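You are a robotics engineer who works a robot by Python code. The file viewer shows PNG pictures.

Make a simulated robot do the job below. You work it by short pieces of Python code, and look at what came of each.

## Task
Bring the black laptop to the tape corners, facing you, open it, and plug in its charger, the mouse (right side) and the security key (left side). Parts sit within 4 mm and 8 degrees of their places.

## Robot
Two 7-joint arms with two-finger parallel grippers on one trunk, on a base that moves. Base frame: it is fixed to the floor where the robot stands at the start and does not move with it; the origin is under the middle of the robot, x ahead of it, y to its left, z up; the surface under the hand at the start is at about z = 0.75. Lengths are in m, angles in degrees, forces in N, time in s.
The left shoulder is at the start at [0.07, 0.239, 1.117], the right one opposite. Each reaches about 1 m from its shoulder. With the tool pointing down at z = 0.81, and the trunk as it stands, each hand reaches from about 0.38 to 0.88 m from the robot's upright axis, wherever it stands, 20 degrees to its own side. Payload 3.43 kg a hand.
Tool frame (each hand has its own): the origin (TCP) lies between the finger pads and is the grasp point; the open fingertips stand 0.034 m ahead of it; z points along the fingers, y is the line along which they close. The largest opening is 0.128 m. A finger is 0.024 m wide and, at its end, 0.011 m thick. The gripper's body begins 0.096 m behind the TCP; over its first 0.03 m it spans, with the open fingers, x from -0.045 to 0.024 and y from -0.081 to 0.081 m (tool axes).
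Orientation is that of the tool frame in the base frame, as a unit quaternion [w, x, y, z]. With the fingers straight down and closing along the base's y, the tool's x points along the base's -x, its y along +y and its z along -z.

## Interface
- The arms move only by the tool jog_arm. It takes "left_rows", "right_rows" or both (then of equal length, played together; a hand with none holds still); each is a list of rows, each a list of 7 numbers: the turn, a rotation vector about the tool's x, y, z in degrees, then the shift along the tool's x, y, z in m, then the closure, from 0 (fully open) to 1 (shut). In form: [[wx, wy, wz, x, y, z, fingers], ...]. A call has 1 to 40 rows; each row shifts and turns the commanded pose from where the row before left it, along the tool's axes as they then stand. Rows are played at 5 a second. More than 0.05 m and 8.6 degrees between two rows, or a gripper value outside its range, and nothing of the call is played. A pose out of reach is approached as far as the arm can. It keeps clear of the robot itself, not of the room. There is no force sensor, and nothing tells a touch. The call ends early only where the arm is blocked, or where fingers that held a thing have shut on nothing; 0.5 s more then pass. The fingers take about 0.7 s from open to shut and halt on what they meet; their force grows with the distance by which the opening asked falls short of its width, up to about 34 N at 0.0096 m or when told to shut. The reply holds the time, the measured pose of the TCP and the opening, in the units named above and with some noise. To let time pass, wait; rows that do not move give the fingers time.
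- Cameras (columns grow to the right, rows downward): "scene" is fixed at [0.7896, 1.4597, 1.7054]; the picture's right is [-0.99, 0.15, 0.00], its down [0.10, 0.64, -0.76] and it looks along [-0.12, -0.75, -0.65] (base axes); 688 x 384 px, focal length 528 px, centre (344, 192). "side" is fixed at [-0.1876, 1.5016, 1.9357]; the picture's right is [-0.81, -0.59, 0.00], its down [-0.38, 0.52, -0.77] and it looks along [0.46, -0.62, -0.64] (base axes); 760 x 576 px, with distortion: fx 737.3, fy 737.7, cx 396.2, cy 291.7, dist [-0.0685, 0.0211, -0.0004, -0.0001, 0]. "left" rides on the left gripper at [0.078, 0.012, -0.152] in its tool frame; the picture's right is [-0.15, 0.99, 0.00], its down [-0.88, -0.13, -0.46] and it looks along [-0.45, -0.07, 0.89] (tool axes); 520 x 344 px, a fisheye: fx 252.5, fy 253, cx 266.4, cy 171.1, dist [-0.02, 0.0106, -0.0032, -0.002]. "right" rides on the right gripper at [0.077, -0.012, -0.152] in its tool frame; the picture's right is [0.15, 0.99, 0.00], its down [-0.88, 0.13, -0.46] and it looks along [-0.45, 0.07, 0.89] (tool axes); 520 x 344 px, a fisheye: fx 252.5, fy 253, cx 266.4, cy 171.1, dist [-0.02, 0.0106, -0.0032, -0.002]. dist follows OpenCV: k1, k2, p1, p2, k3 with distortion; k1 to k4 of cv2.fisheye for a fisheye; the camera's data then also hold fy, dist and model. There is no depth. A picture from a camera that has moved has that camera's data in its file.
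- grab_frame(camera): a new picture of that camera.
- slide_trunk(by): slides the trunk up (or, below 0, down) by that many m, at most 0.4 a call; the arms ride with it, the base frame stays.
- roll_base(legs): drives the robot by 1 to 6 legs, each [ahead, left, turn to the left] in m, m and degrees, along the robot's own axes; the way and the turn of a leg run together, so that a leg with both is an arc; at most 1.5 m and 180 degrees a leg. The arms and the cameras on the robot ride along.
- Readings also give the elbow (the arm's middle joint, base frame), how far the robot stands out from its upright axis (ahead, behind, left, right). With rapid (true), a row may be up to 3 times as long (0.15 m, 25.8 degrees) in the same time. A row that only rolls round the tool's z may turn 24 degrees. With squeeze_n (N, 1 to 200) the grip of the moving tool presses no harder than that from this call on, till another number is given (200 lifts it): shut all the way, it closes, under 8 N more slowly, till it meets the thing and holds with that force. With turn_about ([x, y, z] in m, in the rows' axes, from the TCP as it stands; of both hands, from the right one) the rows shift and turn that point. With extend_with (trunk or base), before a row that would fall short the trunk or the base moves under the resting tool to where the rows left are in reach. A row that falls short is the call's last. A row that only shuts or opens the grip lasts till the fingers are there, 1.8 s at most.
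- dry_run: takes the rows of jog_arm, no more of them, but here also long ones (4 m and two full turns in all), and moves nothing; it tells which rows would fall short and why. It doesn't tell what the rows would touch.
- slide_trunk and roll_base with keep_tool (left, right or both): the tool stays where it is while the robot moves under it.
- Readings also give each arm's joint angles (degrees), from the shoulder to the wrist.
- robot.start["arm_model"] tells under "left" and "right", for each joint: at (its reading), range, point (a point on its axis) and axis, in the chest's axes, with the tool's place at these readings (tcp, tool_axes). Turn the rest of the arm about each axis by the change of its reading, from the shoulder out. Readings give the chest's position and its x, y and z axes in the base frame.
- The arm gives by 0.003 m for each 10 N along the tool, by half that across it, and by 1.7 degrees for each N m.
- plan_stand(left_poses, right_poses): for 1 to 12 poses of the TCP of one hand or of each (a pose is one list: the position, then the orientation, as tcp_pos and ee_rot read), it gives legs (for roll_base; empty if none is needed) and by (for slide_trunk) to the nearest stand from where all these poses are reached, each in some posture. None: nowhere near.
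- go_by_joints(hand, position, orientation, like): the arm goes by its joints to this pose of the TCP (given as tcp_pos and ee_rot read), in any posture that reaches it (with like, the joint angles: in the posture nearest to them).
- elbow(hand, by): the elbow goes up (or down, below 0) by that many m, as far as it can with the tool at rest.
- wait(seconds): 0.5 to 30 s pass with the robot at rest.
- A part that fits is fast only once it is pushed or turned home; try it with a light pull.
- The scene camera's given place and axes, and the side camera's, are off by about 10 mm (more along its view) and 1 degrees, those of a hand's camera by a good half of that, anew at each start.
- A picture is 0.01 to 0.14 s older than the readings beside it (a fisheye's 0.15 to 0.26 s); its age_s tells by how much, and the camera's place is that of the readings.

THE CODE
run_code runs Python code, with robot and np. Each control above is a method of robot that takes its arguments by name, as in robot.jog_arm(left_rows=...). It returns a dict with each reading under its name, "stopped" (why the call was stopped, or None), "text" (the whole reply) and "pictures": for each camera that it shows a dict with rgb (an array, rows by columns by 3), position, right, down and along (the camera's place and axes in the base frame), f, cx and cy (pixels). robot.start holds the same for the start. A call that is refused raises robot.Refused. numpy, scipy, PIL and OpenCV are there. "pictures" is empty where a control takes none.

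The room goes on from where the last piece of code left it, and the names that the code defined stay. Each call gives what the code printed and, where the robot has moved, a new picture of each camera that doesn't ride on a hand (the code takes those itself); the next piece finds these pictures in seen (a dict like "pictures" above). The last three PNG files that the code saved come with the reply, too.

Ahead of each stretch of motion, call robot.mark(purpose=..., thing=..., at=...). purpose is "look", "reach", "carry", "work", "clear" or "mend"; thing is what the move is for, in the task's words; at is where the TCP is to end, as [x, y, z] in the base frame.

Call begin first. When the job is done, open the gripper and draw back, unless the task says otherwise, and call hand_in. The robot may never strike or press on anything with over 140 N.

Request:
begin()

```text
The code runs in /workdir/runs/start0.
time_s: 0.0
left_tcp_pos: [0.3815, 0.4666, 1.0249]
left_ee_rot: [-0.001, -0.001, 1.0, 0.0]
left_opening: 0.1283
left_joint angles: [67.9, 82.7, -38.2, 127.0, 106.6, -115.2, 46.8]
left_elbow: [0.1471, 0.6637, 1.1108]
right_tcp_pos: [0.5961, 0.0874, 1.0666]
right_ee_rot: [-0.001, -0.001, 1.0, 0.0]
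right_opening: 0.1279
right_joint angles: [94.2, -0.5, -64.8, 76.8, 88.2, -115.3, 77.8]
right_elbow: [0.4971, -0.2086, 1.1652]
trunk travel left (down, up): [-0.597, 0.343]
robot x, y, heading: [0.0008, -0.0006, -0.2]
stands out: [0.644, 0.299, 0.743, 0.306]
chest position: [0.004, 0.0027, 1.1162]
chest axes: [[1.0, 0.0, -0.0035], [0.0, 1.0, -0.0023], [0.0035, 0.0023, 1.0]]
at 0 s; pictures: scene, side
```

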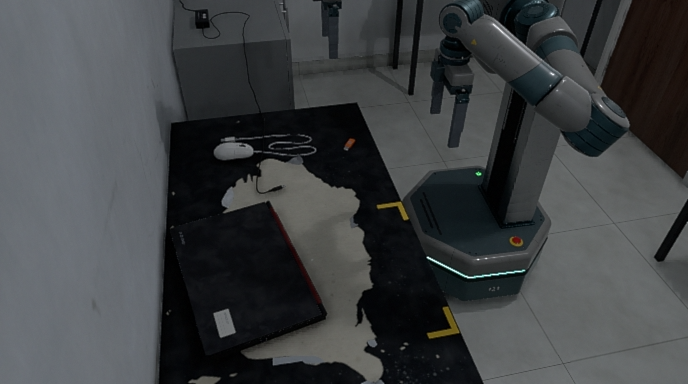

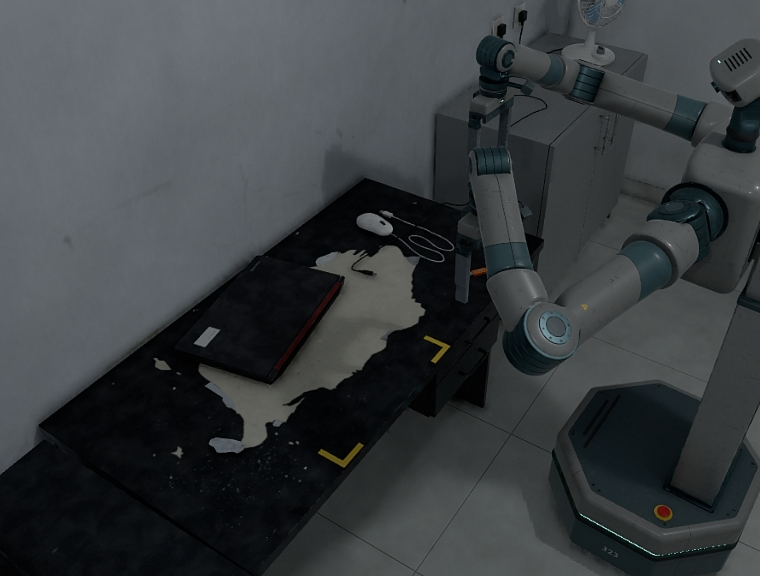

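```python
import numpy as np, cv2
from PIL import Image
print(robot.start.keys())
for k,v in robot.start.items():
    if k not in('pictures',): print(k, v)
def up(rgb,name,box=None,s=3,g=0.6):
    im=rgb
    if box is not None: im=im[box[1]:box[3],box[0]:box[2]]
    im=(255*(im/255.)**g).astype(np.uint8)
    im=cv2.resize(im,None,fx=s,fy=s,interpolation=cv2.INTER_CUBIC)
    Image.fromarray(im).save(name)
P={}
for c in ['scene','side','left','right']:
    r=robot.grab_frame(camera=c); P[c]=r['pictures'][c]
    print(c,{k:v for k,v in P[c].items() if k!='rgb'})
up(P['left']['rgb'],'l.png',s=2.5)
up(P['right']['rgb'],'r.png',s=2.5)
up(P['scene']['rgb'],'sc.png',box=(140,60,500,384),s=4)
```

```text
dict_keys(['stopped', 'text', 'time_s', 'left_tcp_pos', 'left_ee_rot', 'left_opening', 'left_joint angles', 'left_elbow', 'right_tcp_pos', 'right_ee_rot', 'right_opening', 'right_joint angles', 'right_elbow', 'trunk travel left (down, up)', 'robot x, y, heading', 'stands out', 'chest position', 'chest axes', 'pictures', 'arm_model'])
stopped None
text time_s: 0.0
left_tcp_pos: [0.3815, 0.4666, 1.0249]
left_ee_rot: [-0.001, -0.001, 1.0, 0.0]
left_opening: 0.1283
left_joint angles: [67.9, 82.7, -38.2, 127.0, 106.6, -115.2, 46.8]
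left_elbow: [0.1471, 0.6637, 1.1108]
right_tcp_pos: [0.5961, 0.0874, 1.0666]
right_ee_rot: [-0.001, -0.001, 1.0, 0.0]
right_opening: 0.1279
right_joint angles: [94.2, -0.5, -64.8, 76.8, 88.2, -115.3, 77.8]
right_elbow: [0.4971, -0.2086, 1.1652]
trunk travel left (down, up): [-0.597, 0.343]
robot x, y, heading: [0.0008, -0.0006, -0.2]
stands out: [0.644, 0.299, 0.743, 0.306]
chest position: [0.004, 0.0027, 1.1162]
chest axes: [[1.0, 0.0, -0.0035], [0.0, 1.0, -0.0023], [0.0035, 0.0023, 1.0]]
time_s 0.0
left_tcp_pos [0.3815, 0.4666, 1.0249]
left_ee_rot [-0.001, -0.001, 1.0, 0.0]
left_opening 0.1283
left_joint angles [67.9, 82.7, -38.2, 127.0, 106.6, -115.2, 46.8]
left_elbow [0.1471, 0.6637, 1.1108]
right_tcp_pos [0.5961, 0.0874, 1.0666]
right_ee_rot [-0.001, -0.001, 1.0, 0.0]
right_opening 0.1279
right_joint angles [94.2, -0.5, -64.8, 76.8, 88.2, -115.3, 77.8]
right_elbow [0.4971, -0.2086, 1.1652]
trunk travel left (down, up) [-0.597, 0.343]
robot x, y, heading [0.0008, -0.0006, -0.2]
stands out [0.644, 0.299, 0.743, 0.306]
chest position [0.004, 0.0027, 1.1162]
chest axes [[1.0, 0.0, -0.0035], [0.0, 1.0, -0.0023], [0.0035, 0.0023, 1.0]]
arm_model {'left': {'at': [67.92, 82.7, -38.21, 126.98, 106.61, -115.2, 46.78], 'range': [[-66.0, 170.0], [-23.0, 147.0], [-147.0, 147.0], [2.0, 144.0], [-164.0, 164.0], [-115.0, 115.0], [-172.0, 172.0]], 'point': [[0.066, 0.1607, 0.001], [0.066, 0.2369, 0.0011], [0.0812, 0.3644, -0.0047], [0.1447, 0.6593, -0.0019], [0.2313, 0.6124, 0.0528], [0.3726, 0.4613, 0.1505], [0.373, 0.4615, 0.0955]], 'axis': [[0.0, -1.0, -0.0023], [0.3726, -0.0021, 0.928], [-0.118, -0.992, 0.0451], [0.4928, -0.0979, -0.8646], [-0.6177, 0.6604, -0.4269], [-0.7281, -0.6854, -0.0068], [-0.0058, -0.0037, 1.0]], 'slides': [False, False, False, False, False, False, False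], 'tcp': [0.374, 0.4621, -0.0855], 'tool_axes': [[-1.0, -0.0009, -0.0058], [-0.0009, 1.0, 0.0037], [0.0058, 0.0037, -1.0]]}, 'right': {'at': [94.17, -0.53, -64.84, 76.8, 88.2, -115.29, 77.82], 'range': [[-66.0, 170.0], [-23.0, 147.0], [-147.0, 147.0], [2.0, 144.0], [-164.0, 164.0], [-115.0, 115.0], [-172.0, 172.0]], 'point': [[0.066, -0.1658, 0.0002], [0.066, -0.242, 0.0], [0.1942, -0.2408, 0.0098], [0.4918, -0.2086, 0.0466], [0.5441, -0.12, 0.0923], [0.5871, 0.0819, 0.1911], [0.5875, 0.0821, 0.1361]], 'axis': [[0.0, -1.0, -0.0023], [0.0762, 0.0023, -0.9971], [0.9971, 0.0091, 0.0762], [-0.065, -0.4272, 0.9018], [0.1881, 0.8823, 0.4315], [0.9775, -0.211, 0.0054], [0.0063, 0.0035, -1.0]], 'slides': [False, False, False, False, False, False, False], 'tcp': [0.5886, 0.0827, -0.0449], 'tool_axes': [[-1.0, 0.0001, -0.0063], [0.0001, 1.0, 0.0035], [0.0063, 0.0035, -1.0]]}}
scene {'position': array([0.7896, 1.4597, 1.7054]), 'right': array([-0.9879,  0.1549,  0.    ]), 'down': array([ 0.1007,  0.6419, -0.7602]), 'along': array([-0.1178, -0.751 , -0.6497]), 'f': 527.5, 'cx': 344.0, 'cy': 192.0, 'age_s': 0.133}
side {'position': array([-0.1876,  1.5016,  1.9357]), 'right': array([-0.806 , -0.5919,  0.    ]), 'down': array([-0.3782,  0.5151, -0.7692]), 'along': array([ 0.4553, -0.62  , -0.639 ]), 'f': 737.3, 'cx': 396.2, 'cy': 291.7, 'fy': 737.7, 'dist': array([-0.0685,  0.0211, -0.0004, -0.0001,  0.    ]), 'model': 'radial', 'age_s': 0.129}
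left {'position': array([0.3048, 0.4777, 1.179 ]), 'right': array([ 0.1437,  0.9897, -0.0028]), 'down': array([ 0.8811, -0.1267,  0.4555]), 'along': array([ 0.4504, -0.0679, -0.8903]), 'f': 252.5, 'cx': 266.4, 'cy': 171.1, 'fy': 253.0, 'dist': array([-0.02  ,  0.0106, -0.0032, -0.002 ]), 'model': 'fisheye', 'age_s': 0.189}
right {'position': array([0.5179, 0.0758, 1.218 ]), 'right': array([-1.463e-01,  9.892e-01, -4.000e-04]), 'down': array([0.8808, 0.1304, 0.455 ]), 'along': array([ 0.4502,  0.0661, -0.8905]), 'f': 252.5, 'cx': 266.4, 'cy': 171.1, 'fy': 253.0, 'dist': array([-0.02  ,  0.0106, -0.0032, -0.002 ]), 'model': 'fisheye', 'age_s': 0.236}
at 0 s; pictures: l.png, r.png, sc.png
```

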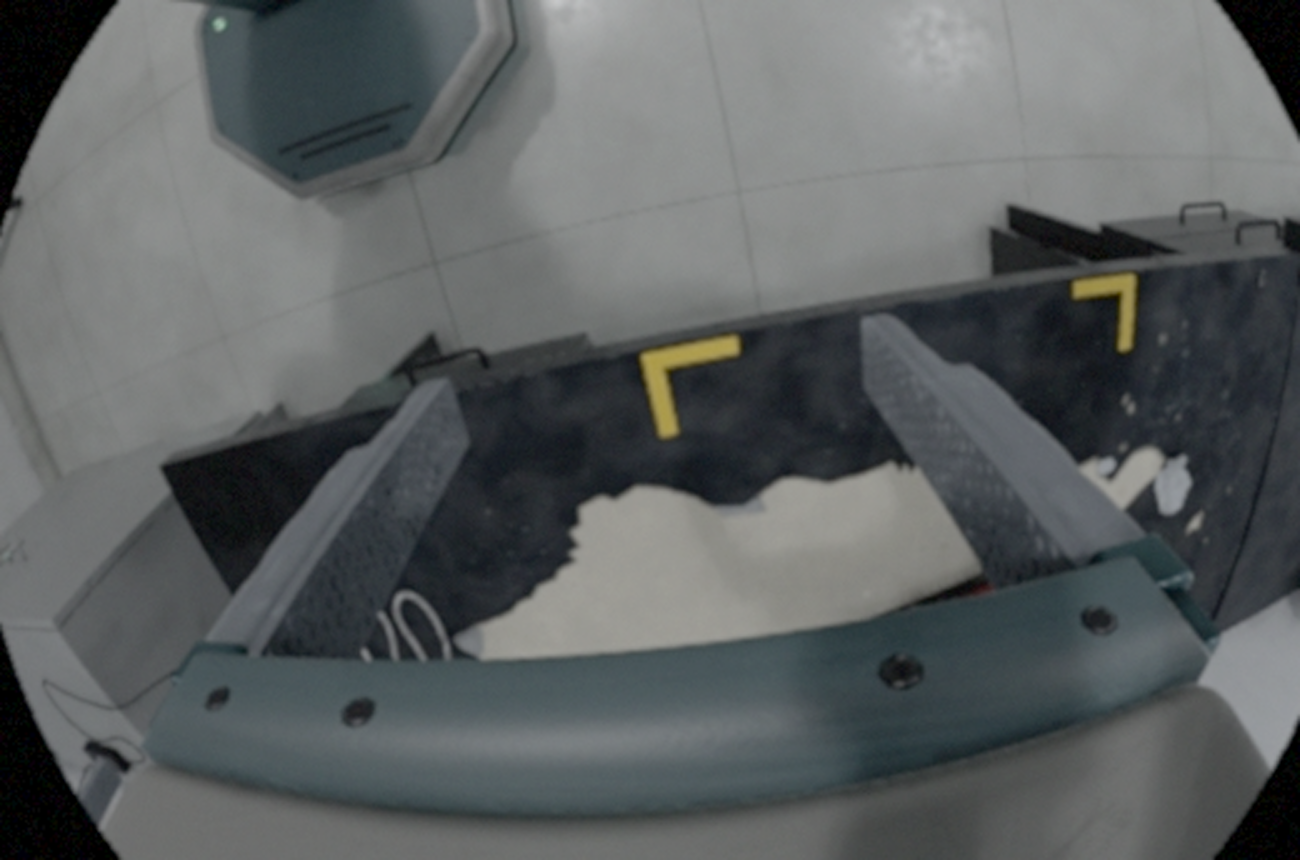

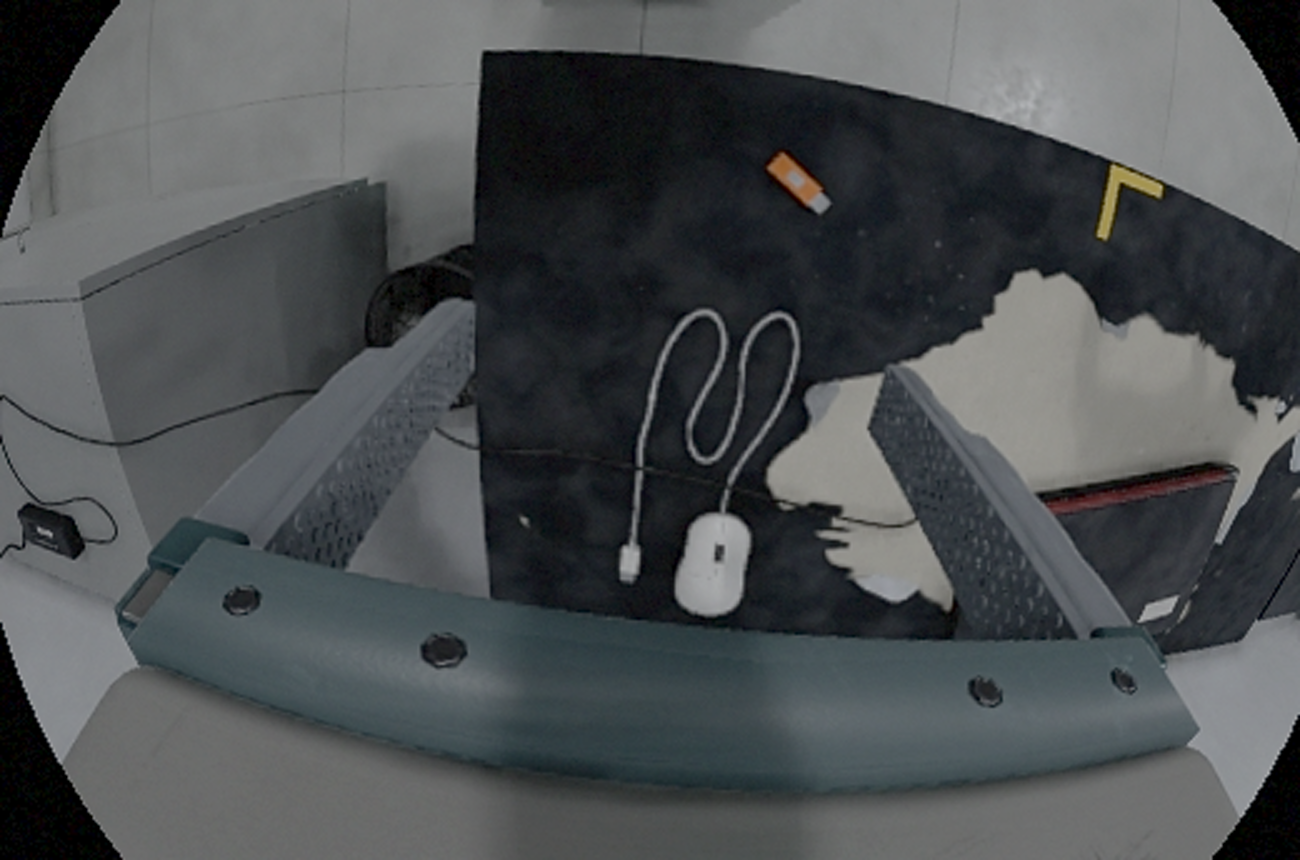

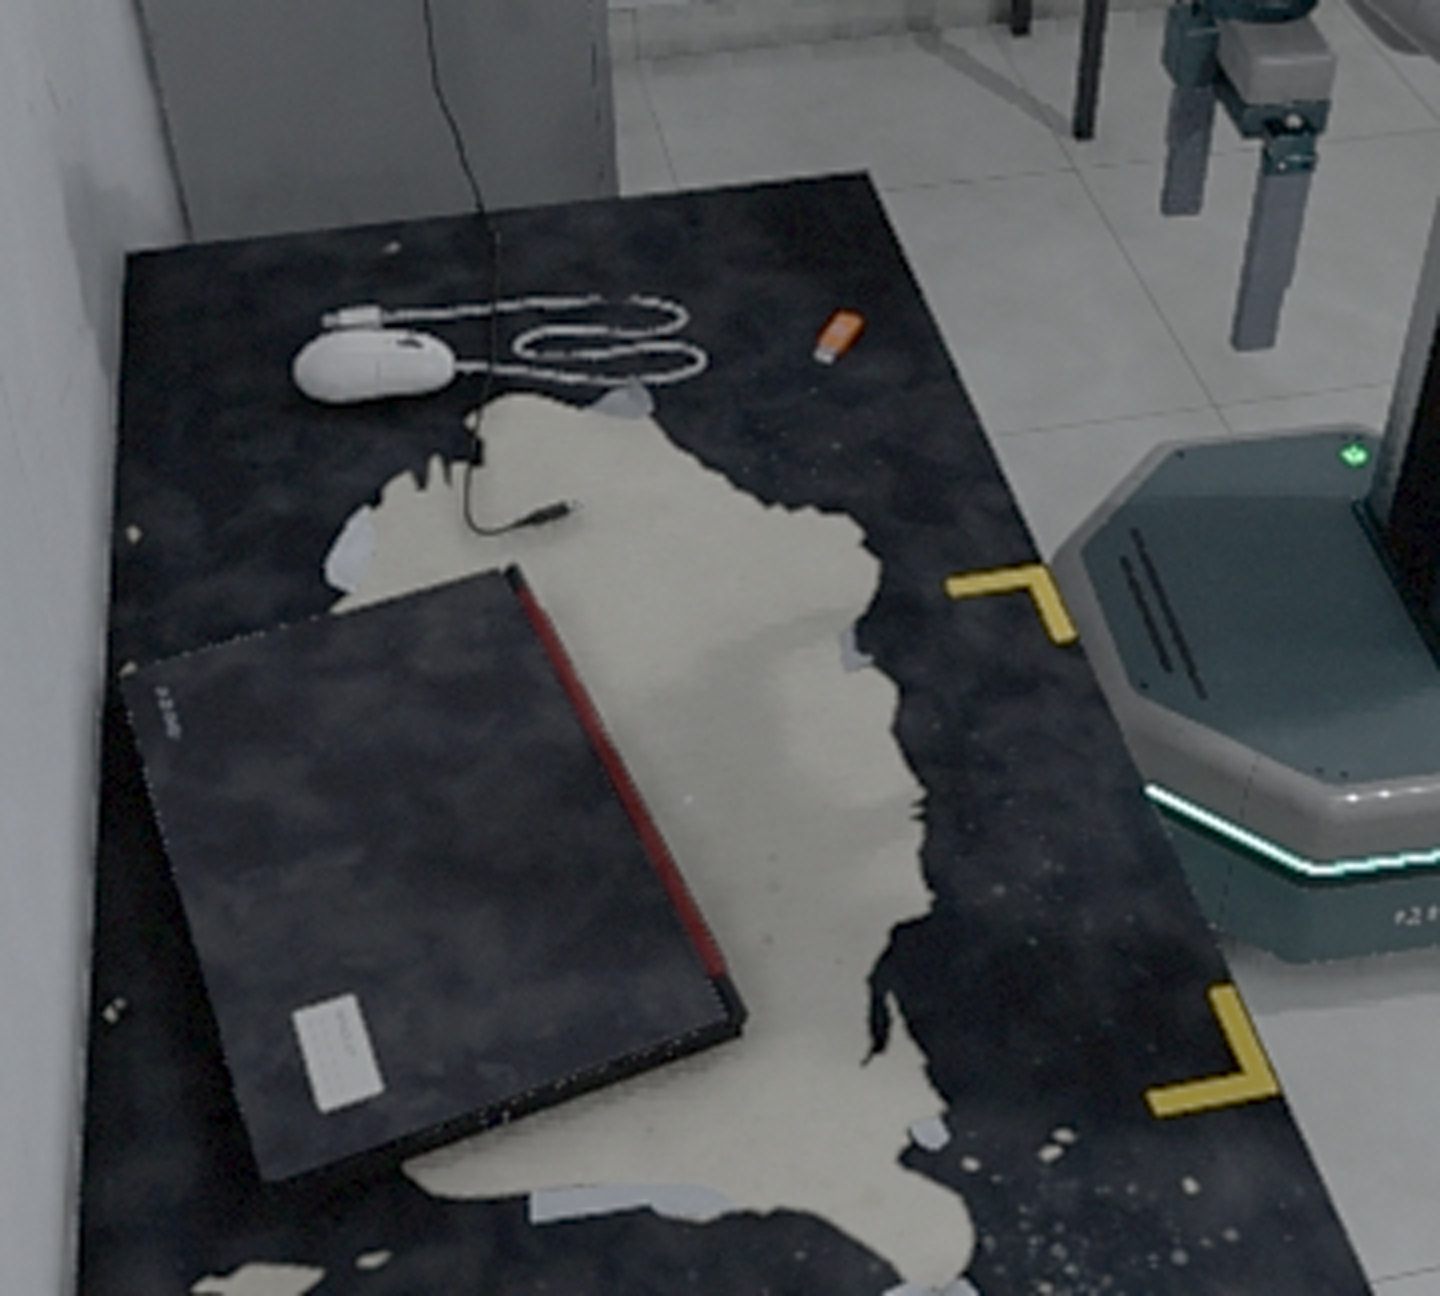

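```python
from scipy.spatial.transform import Rotation as Rot
from scipy.optimize import least_squares
def grab(c,n=6):
    acc=None
    for i in range(n):
        r=robot.grab_frame(camera=c); p=r['pictures'][c]
        acc=p['rgb'].astype(np.float32) if acc is None else acc+p['rgb']
    p=dict(p); p['rgb']=acc/n; p['read']={k:v for k,v in r.items() if k not in('pictures','text')}; p['name']=c
    return p
def Rc(p):
    M=np.array([p['right'],p['down'],p['along']]).T
    u,s,vt=np.linalg.svd(M); return u@vt
def proj(p,X):
    X=np.atleast_2d(np.asarray(X,float)); Y=(X-p['position'])@Rc(p)
    fx=p['f']; fy=p.get('fy',fx)
    if p.get('model')=='fisheye':
        r=np.hypot(Y[:,0],Y[:,1]); th=np.arctan2(r,Y[:,2]); k=p['dist']
        td=th*(1+k[0]*th**2+k[1]*th**4+k[2]*th**6+k[3]*th**8)
        td=np.where(th>1.45,10,td)
        x=Y[:,0]/np.maximum(r,1e-12)*td; y=Y[:,1]/np.maximum(r,1e-12)*td
    else:
        x=Y[:,0]/Y[:,2]; y=Y[:,1]/Y[:,2]
        if 'dist' in p:
            k1,k2,p1,p2,k3=p['dist']; r2=x*x+y*y; f=1+k1*r2+k2*r2**2+k3*r2**3
            x,y=x*f+2*p1*x*y+p2*(r2+2*x*x), y*f+p1*(r2+2*y*y)+2*p2*x*y
    return np.stack([fx*x+p['cx'],fy*y+p['cy']],1)
def ray(p,uv):
    uv=np.atleast_2d(np.asarray(uv,float)); fx=p['f']; fy=p.get('fy',fx)
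    x=(uv[:,0]-p['cx'])/fx; y=(uv[:,1]-p['cy'])/fy
    if p.get('model')=='fisheye':
        td=np.hypot(x,y); th=td.copy(); k=p['dist']
        for i in range(30): th=td/(1+k[0]*th**2+k[1]*th**4+k[2]*th**6+k[3]*th**8)
        s=np.sin(th)/np.maximum(td,1e-12); D=np.stack([x*s,y*s,np.cos(th)],1)
    else:
        if 'dist' in p:
            k1,k2,p1,p2,k3=p['dist']; x0,y0=x.copy(),y.copy()
            for i in range(20):
                r2=x*x+y*y; f=1+k1*r2+k2*r2**2+k3*r2**3
                x,y=(x0-2*p1*x*y-p2*(r2+2*x*x))/f,(y0-p1*(r2+2*y*y)-2*p2*x*y)/f
        D=np.stack([x,y,np.ones_like(x)],1); D/=np.linalg.norm(D,axis=1)[:,None]
    return D@Rc(p).T
def onz(p,uv,z):
    D=ray(p,uv); t=(z-p['position'][2])/D[:,2]; return p['position']+D*t[:,None]
def tri(obs):
    A=np.zeros((3,3)); b=np.zeros(3)
    for p,uv in obs:
        d=ray(p,uv)[0]; M=np.eye(3)-np.outer(d,d); A+=M; b+=M@p['position']
    X=np.linalg.solve(A,b)
    return X,[np.round(proj(p,X)[0]-uv,1) for p,uv in obs]
def zoom(p,name,box=None,s=4,g=0.55,step=10,pts=None,gain=1.0,lines=None):
    im=p['rgb']; H,W=im.shape[:2]
    if box is None: box=(0,0,W,H)
    box=[int(max(0,box[0])),int(max(0,box[1])),int(min(W,box[2])),int(min(H,box[3]))]
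    im=im[box[1]:box[3],box[0]:box[2]].astype(np.float32)
    im=cv2.resize(im,None,fx=s,fy=s,interpolation=cv2.INTER_CUBIC)
    im=np.ascontiguousarray((255*np.clip(gain*im/255.,0,1)**g).astype(np.uint8))
    f=lambda u,v:(int(round((u-box[0]+0.5)*s-0.5)),int(round((v-box[1]+0.5)*s-0.5)))
    if step:
      for u in range(-(-box[0]//step)*step,box[2],step):
        x=f(u,0)[0]; cv2.line(im,(x,0),(x,8),(0,255,255),1); cv2.putText(im,str(u),(x-12,20),0,0.38,(0,255,255),1)
      for v in range(-(-box[1]//step)*step,box[3],step):
        y=f(0,v)[1]; cv2.line(im,(0,y),(8,y),(0,255,255),1); cv2.putText(im,str(v),(10,y+4),0,0.38,(0,255,255),1)
    if pts is not None:
        for u,v in pts: cv2.circle(im,f(u,v),3,(0,255,0),1)
    if lines is not None:
        for L in lines:
            L=np.asarray(L,float); Q=np.concatenate([np.linspace(L[i],L[i+1],20) for i in range(len(L)-1)])
            uv=proj(p,Q); cv2.polylines(im,[np.array([f(*q) for q in uv],np.int32)],False,(0,255,0),1,cv2.LINE_AA)
    Image.fromarray(im).save(name)
def ortho(p,name,xr,yr,z,res=0.001,g=0.55,step=0.05,gain=1.0,lines=None):
    xs=np.arange(xr[1],xr[0],-res); ys=np.arange(yr[1],yr[0],-res)
    X,Y=np.meshgrid(xs,ys,indexing='ij'); uv=proj(p,np.stack([X.ravel(),Y.ravel(),np.full(X.size,z)],1)).reshape(X.shape+(2,)).astype(np.float32)
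    raw=cv2.remap(p['rgb'].astype(np.float32),uv[...,0],uv[...,1],cv2.INTER_CUBIC)
    im=np.ascontiguousarray((255*np.clip(gain*raw/255.,0,1)**g).astype(np.uint8))
    if step:
        for x in np.arange(np.ceil(xr[0]/step)*step,xr[1],step):
            r=int(round((xr[1]-x)/res)); cv2.putText(im,'%.2f'%x,(2,r+4),0,0.4,(0,255,255),1)
            for y in np.arange(np.ceil(yr[0]/step)*step,yr[1],step):
                c=int(round((yr[1]-y)/res)); cv2.drawMarker(im,(c,r),(0,255,255),cv2.MARKER_CROSS,5,1)
        for y in np.arange(np.ceil(yr[0]/step)*step,yr[1],step):
            c=int(round((yr[1]-y)/res)); cv2.putText(im,'%.2f'%y,(c-14,12),0,0.4,(0,255,255),1)
    if lines is not None:
        for L in lines:
            cv2.polylines(im,[np.array([[round((yr[1]-q[1])/res),round((xr[1]-q[0])/res)] for q in L],np.int32)],False,(0,255,0),1,cv2.LINE_AA)
    if name: Image.fromarray(im).save(name)
    return raw
np.set_printoptions(precision=4,suppress=True,linewidth=160)
P0={c:grab(c,10) for c in ['scene','side','left','right']}
print(P0['left']['read'])
ortho(P0['scene'],'o1.png',(0.35,1.15),(-0.15,1.1),0.75)
ortho(P0['side'],'o2.png',(0.35,1.15),(-0.15,1.1),0.75)
ortho(P0['right'],'o3.png',(0.35,1.15),(-0.15,1.1),0.75)
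```

```text
{'stopped': None, 'taken': ''}
at 0 s; pictures: o1.png, o2.png, o3.png
```

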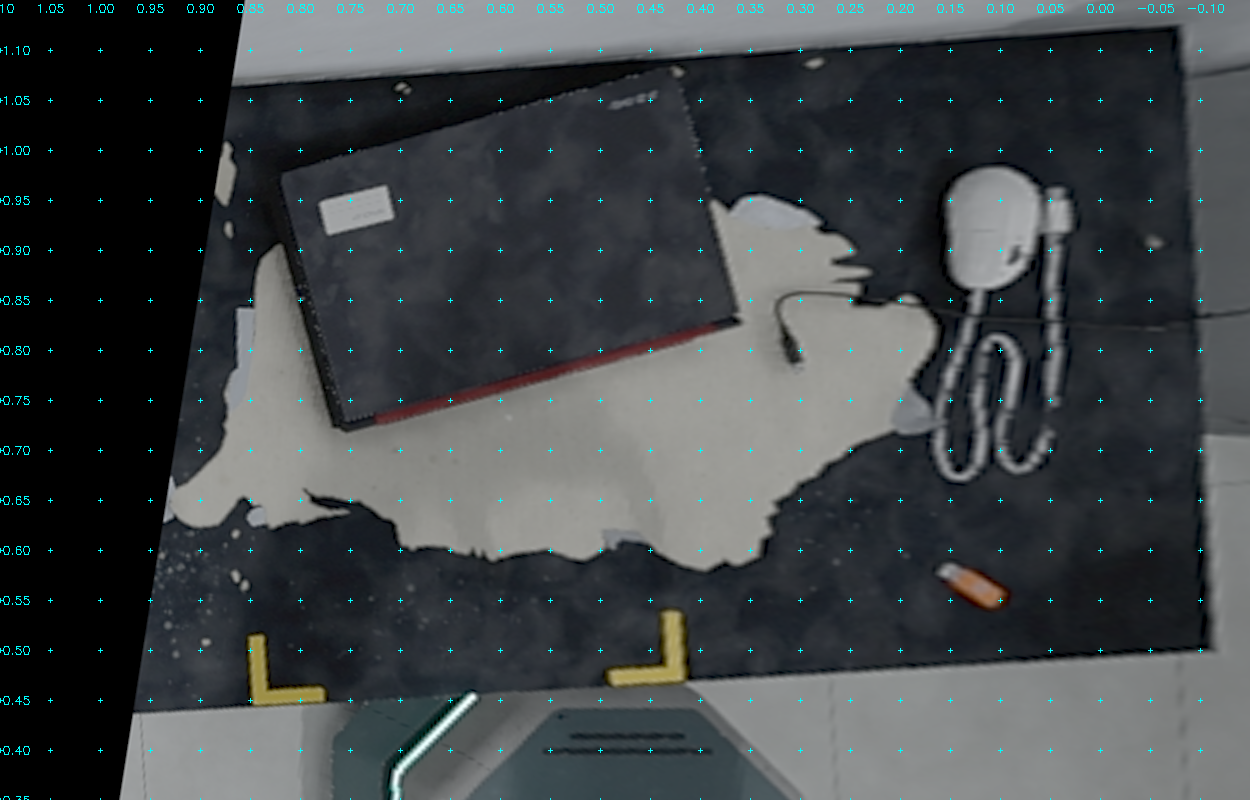

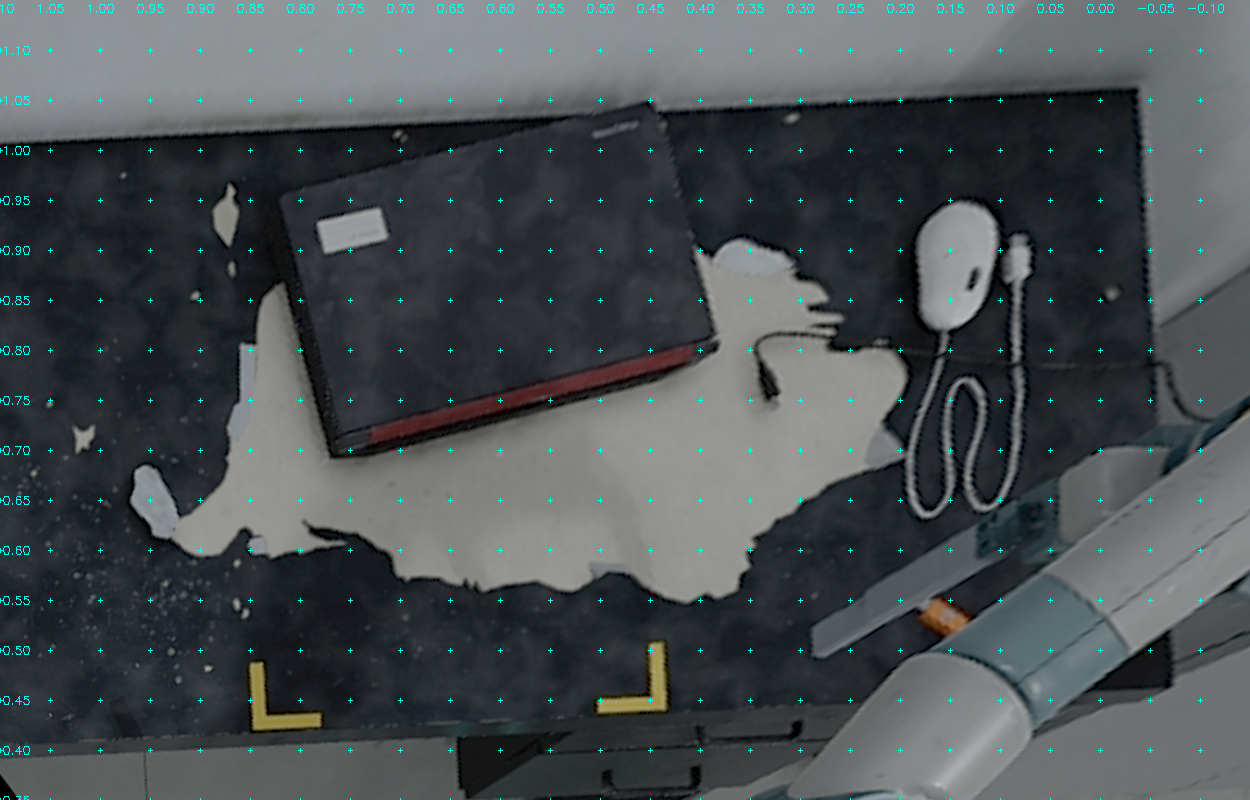

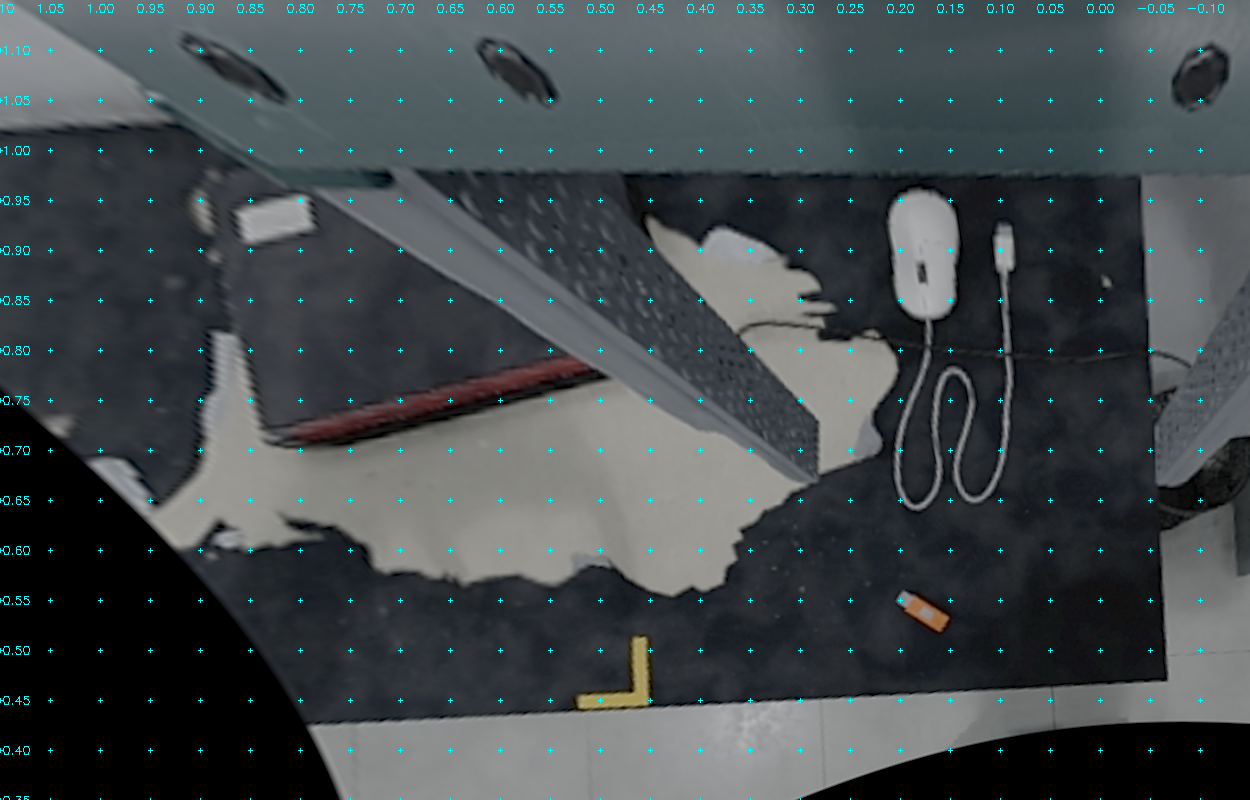

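```python
def tool(pos,q): 
    return np.array(pos,float),Rot.from_quat([q[1],q[2],q[3],q[0]]).as_matrix()
def fingerlines(pos,R,op):
    L=[]
    for s in(-1,1):
        y0=s*op/2;y1=s*(op/2+0.011)
        L.append([pos+R@np.array(v) for v in [(-.012,y0,.034),(.012,y0,.034),(.012,y1,.034),(-.012,y1,.034),(-.012,y0,.034)]])
    return L
S=robot.start
FL=fingerlines(*tool(S['left_tcp_pos'],S['left_ee_rot']),0.128)+fingerlines(*tool(S['right_tcp_pos'],S['right_ee_rot']),0.128)
zoom(P0['scene'],'a.png',(300,0,500,170),s=7,lines=FL)
zoom(P0['side'],'b.png',(430,60,560,320),s=5,lines=FL)
zoom(P0['side'],'c.png',(160,230,390,400),s=6,g=0.5,gain=2)
```

```text
at 0 s; pictures: a.png, b.png, c.png
```

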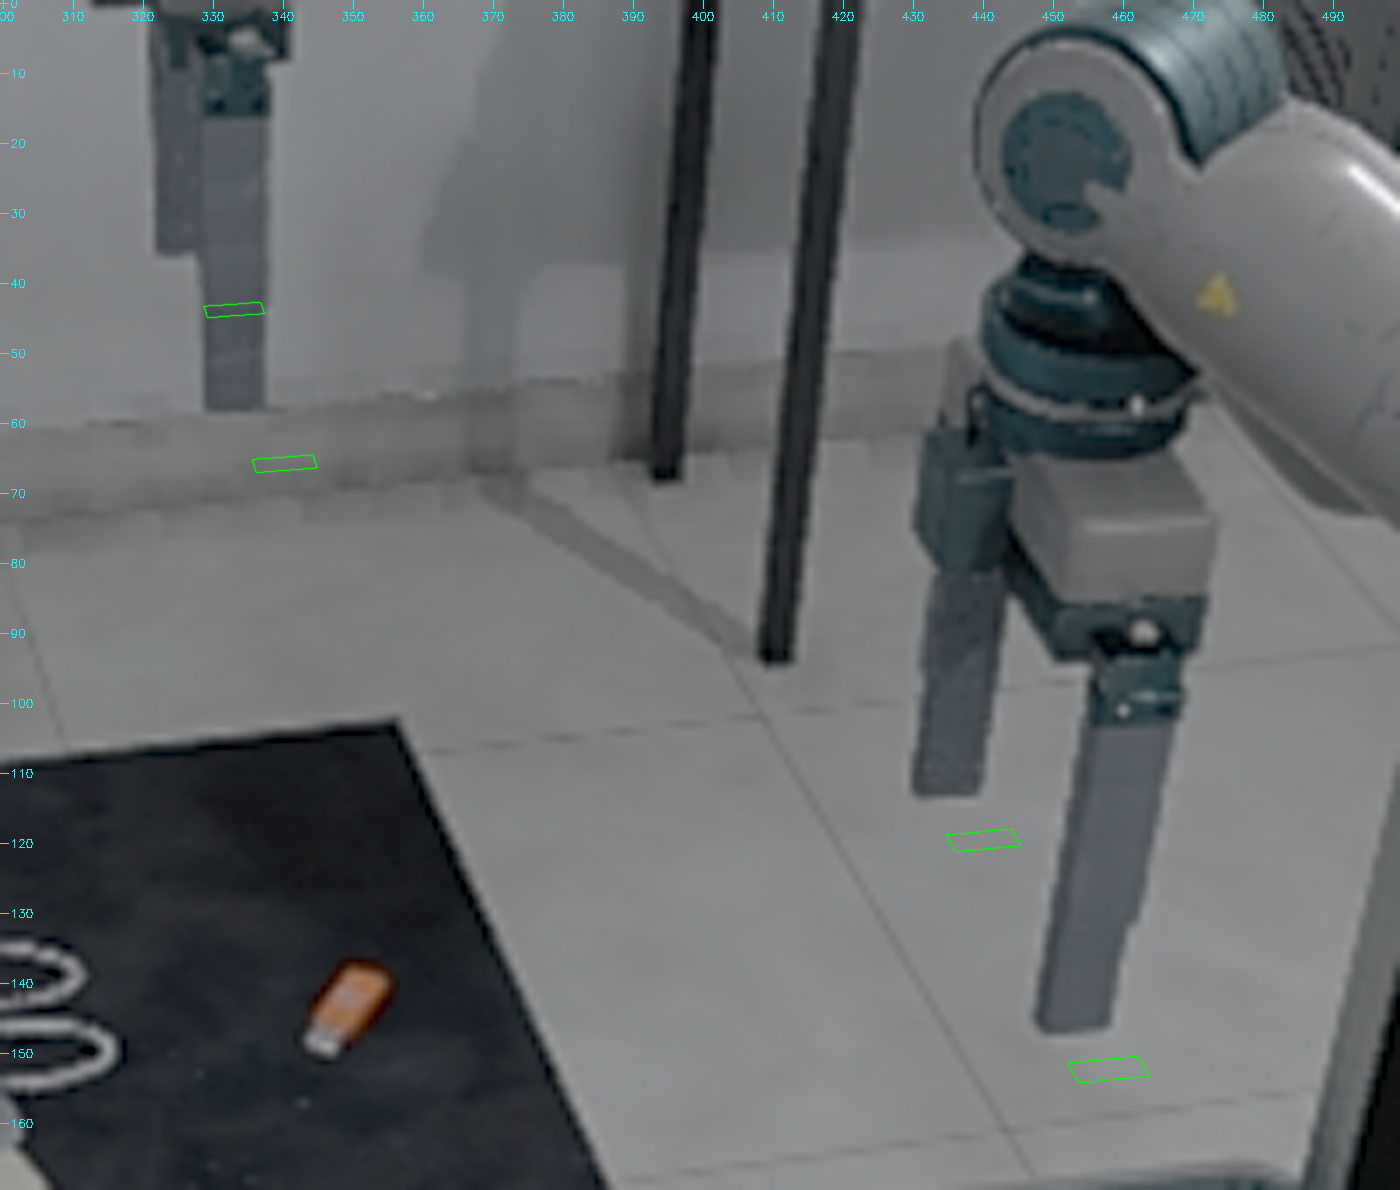

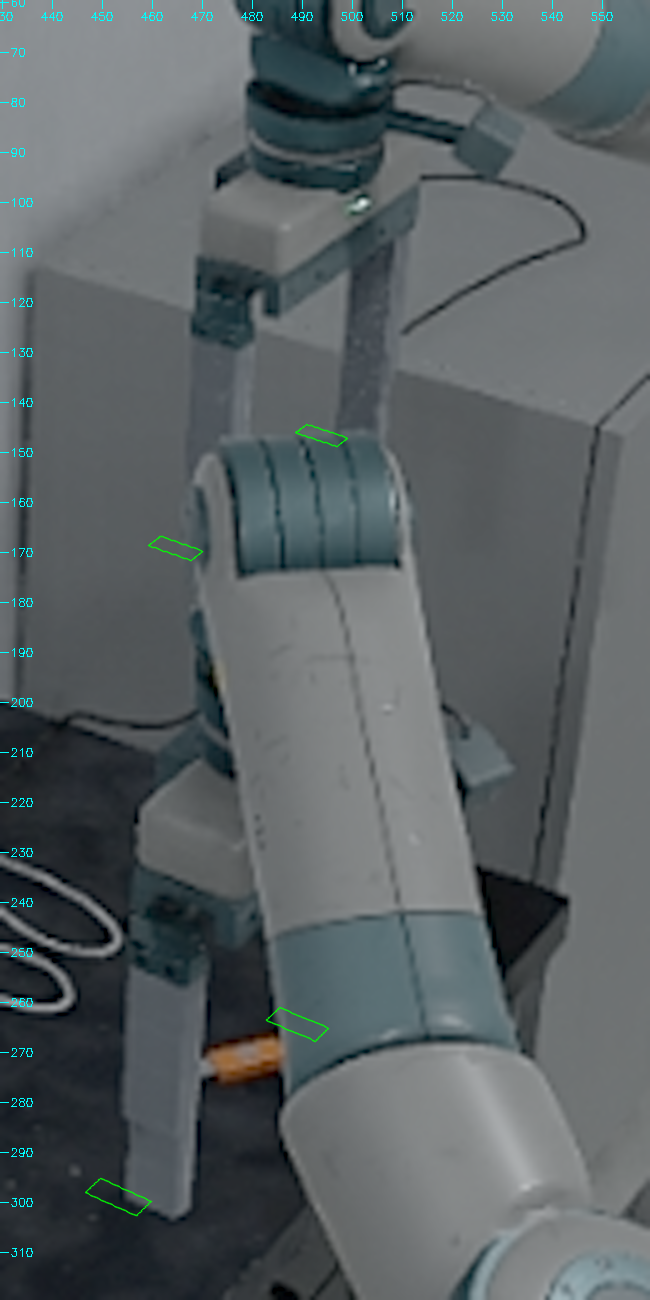

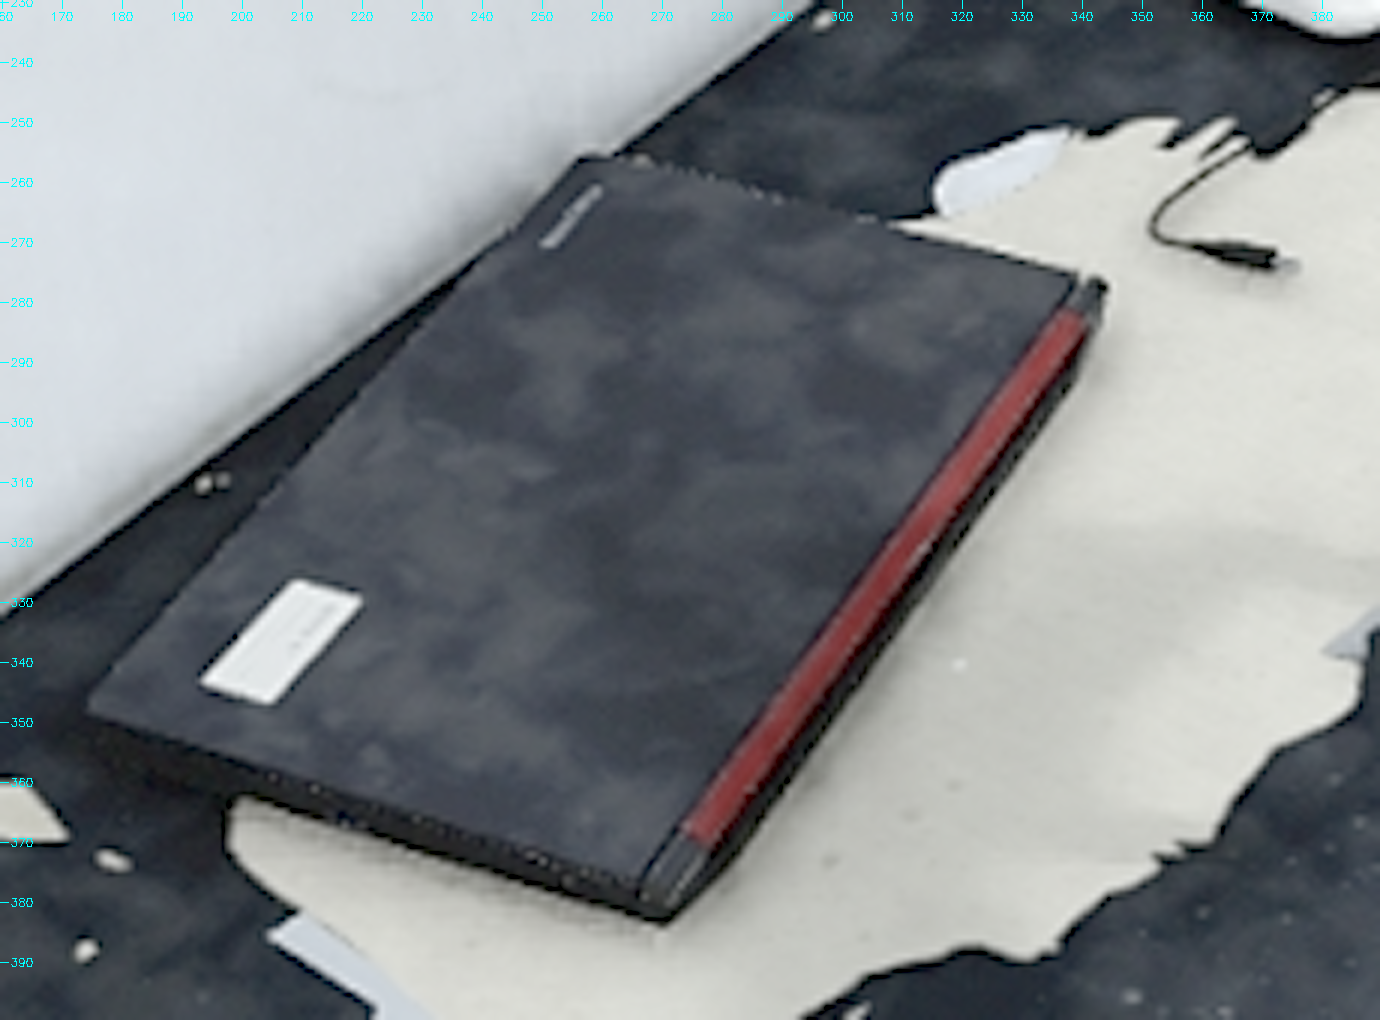

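```python
zoom(P0['left'],'a.png',(140,100,400,220),s=5,lines=FL[:2])
zoom(P0['right'],'b.png',(140,90,400,220),s=5,lines=FL[2:])
ortho(P0['left'],'o3.png',(0.35,1.15),(-0.15,1.1),0.75);
```

```text
at 0 s; pictures: a.png, b.png, o3.png
```

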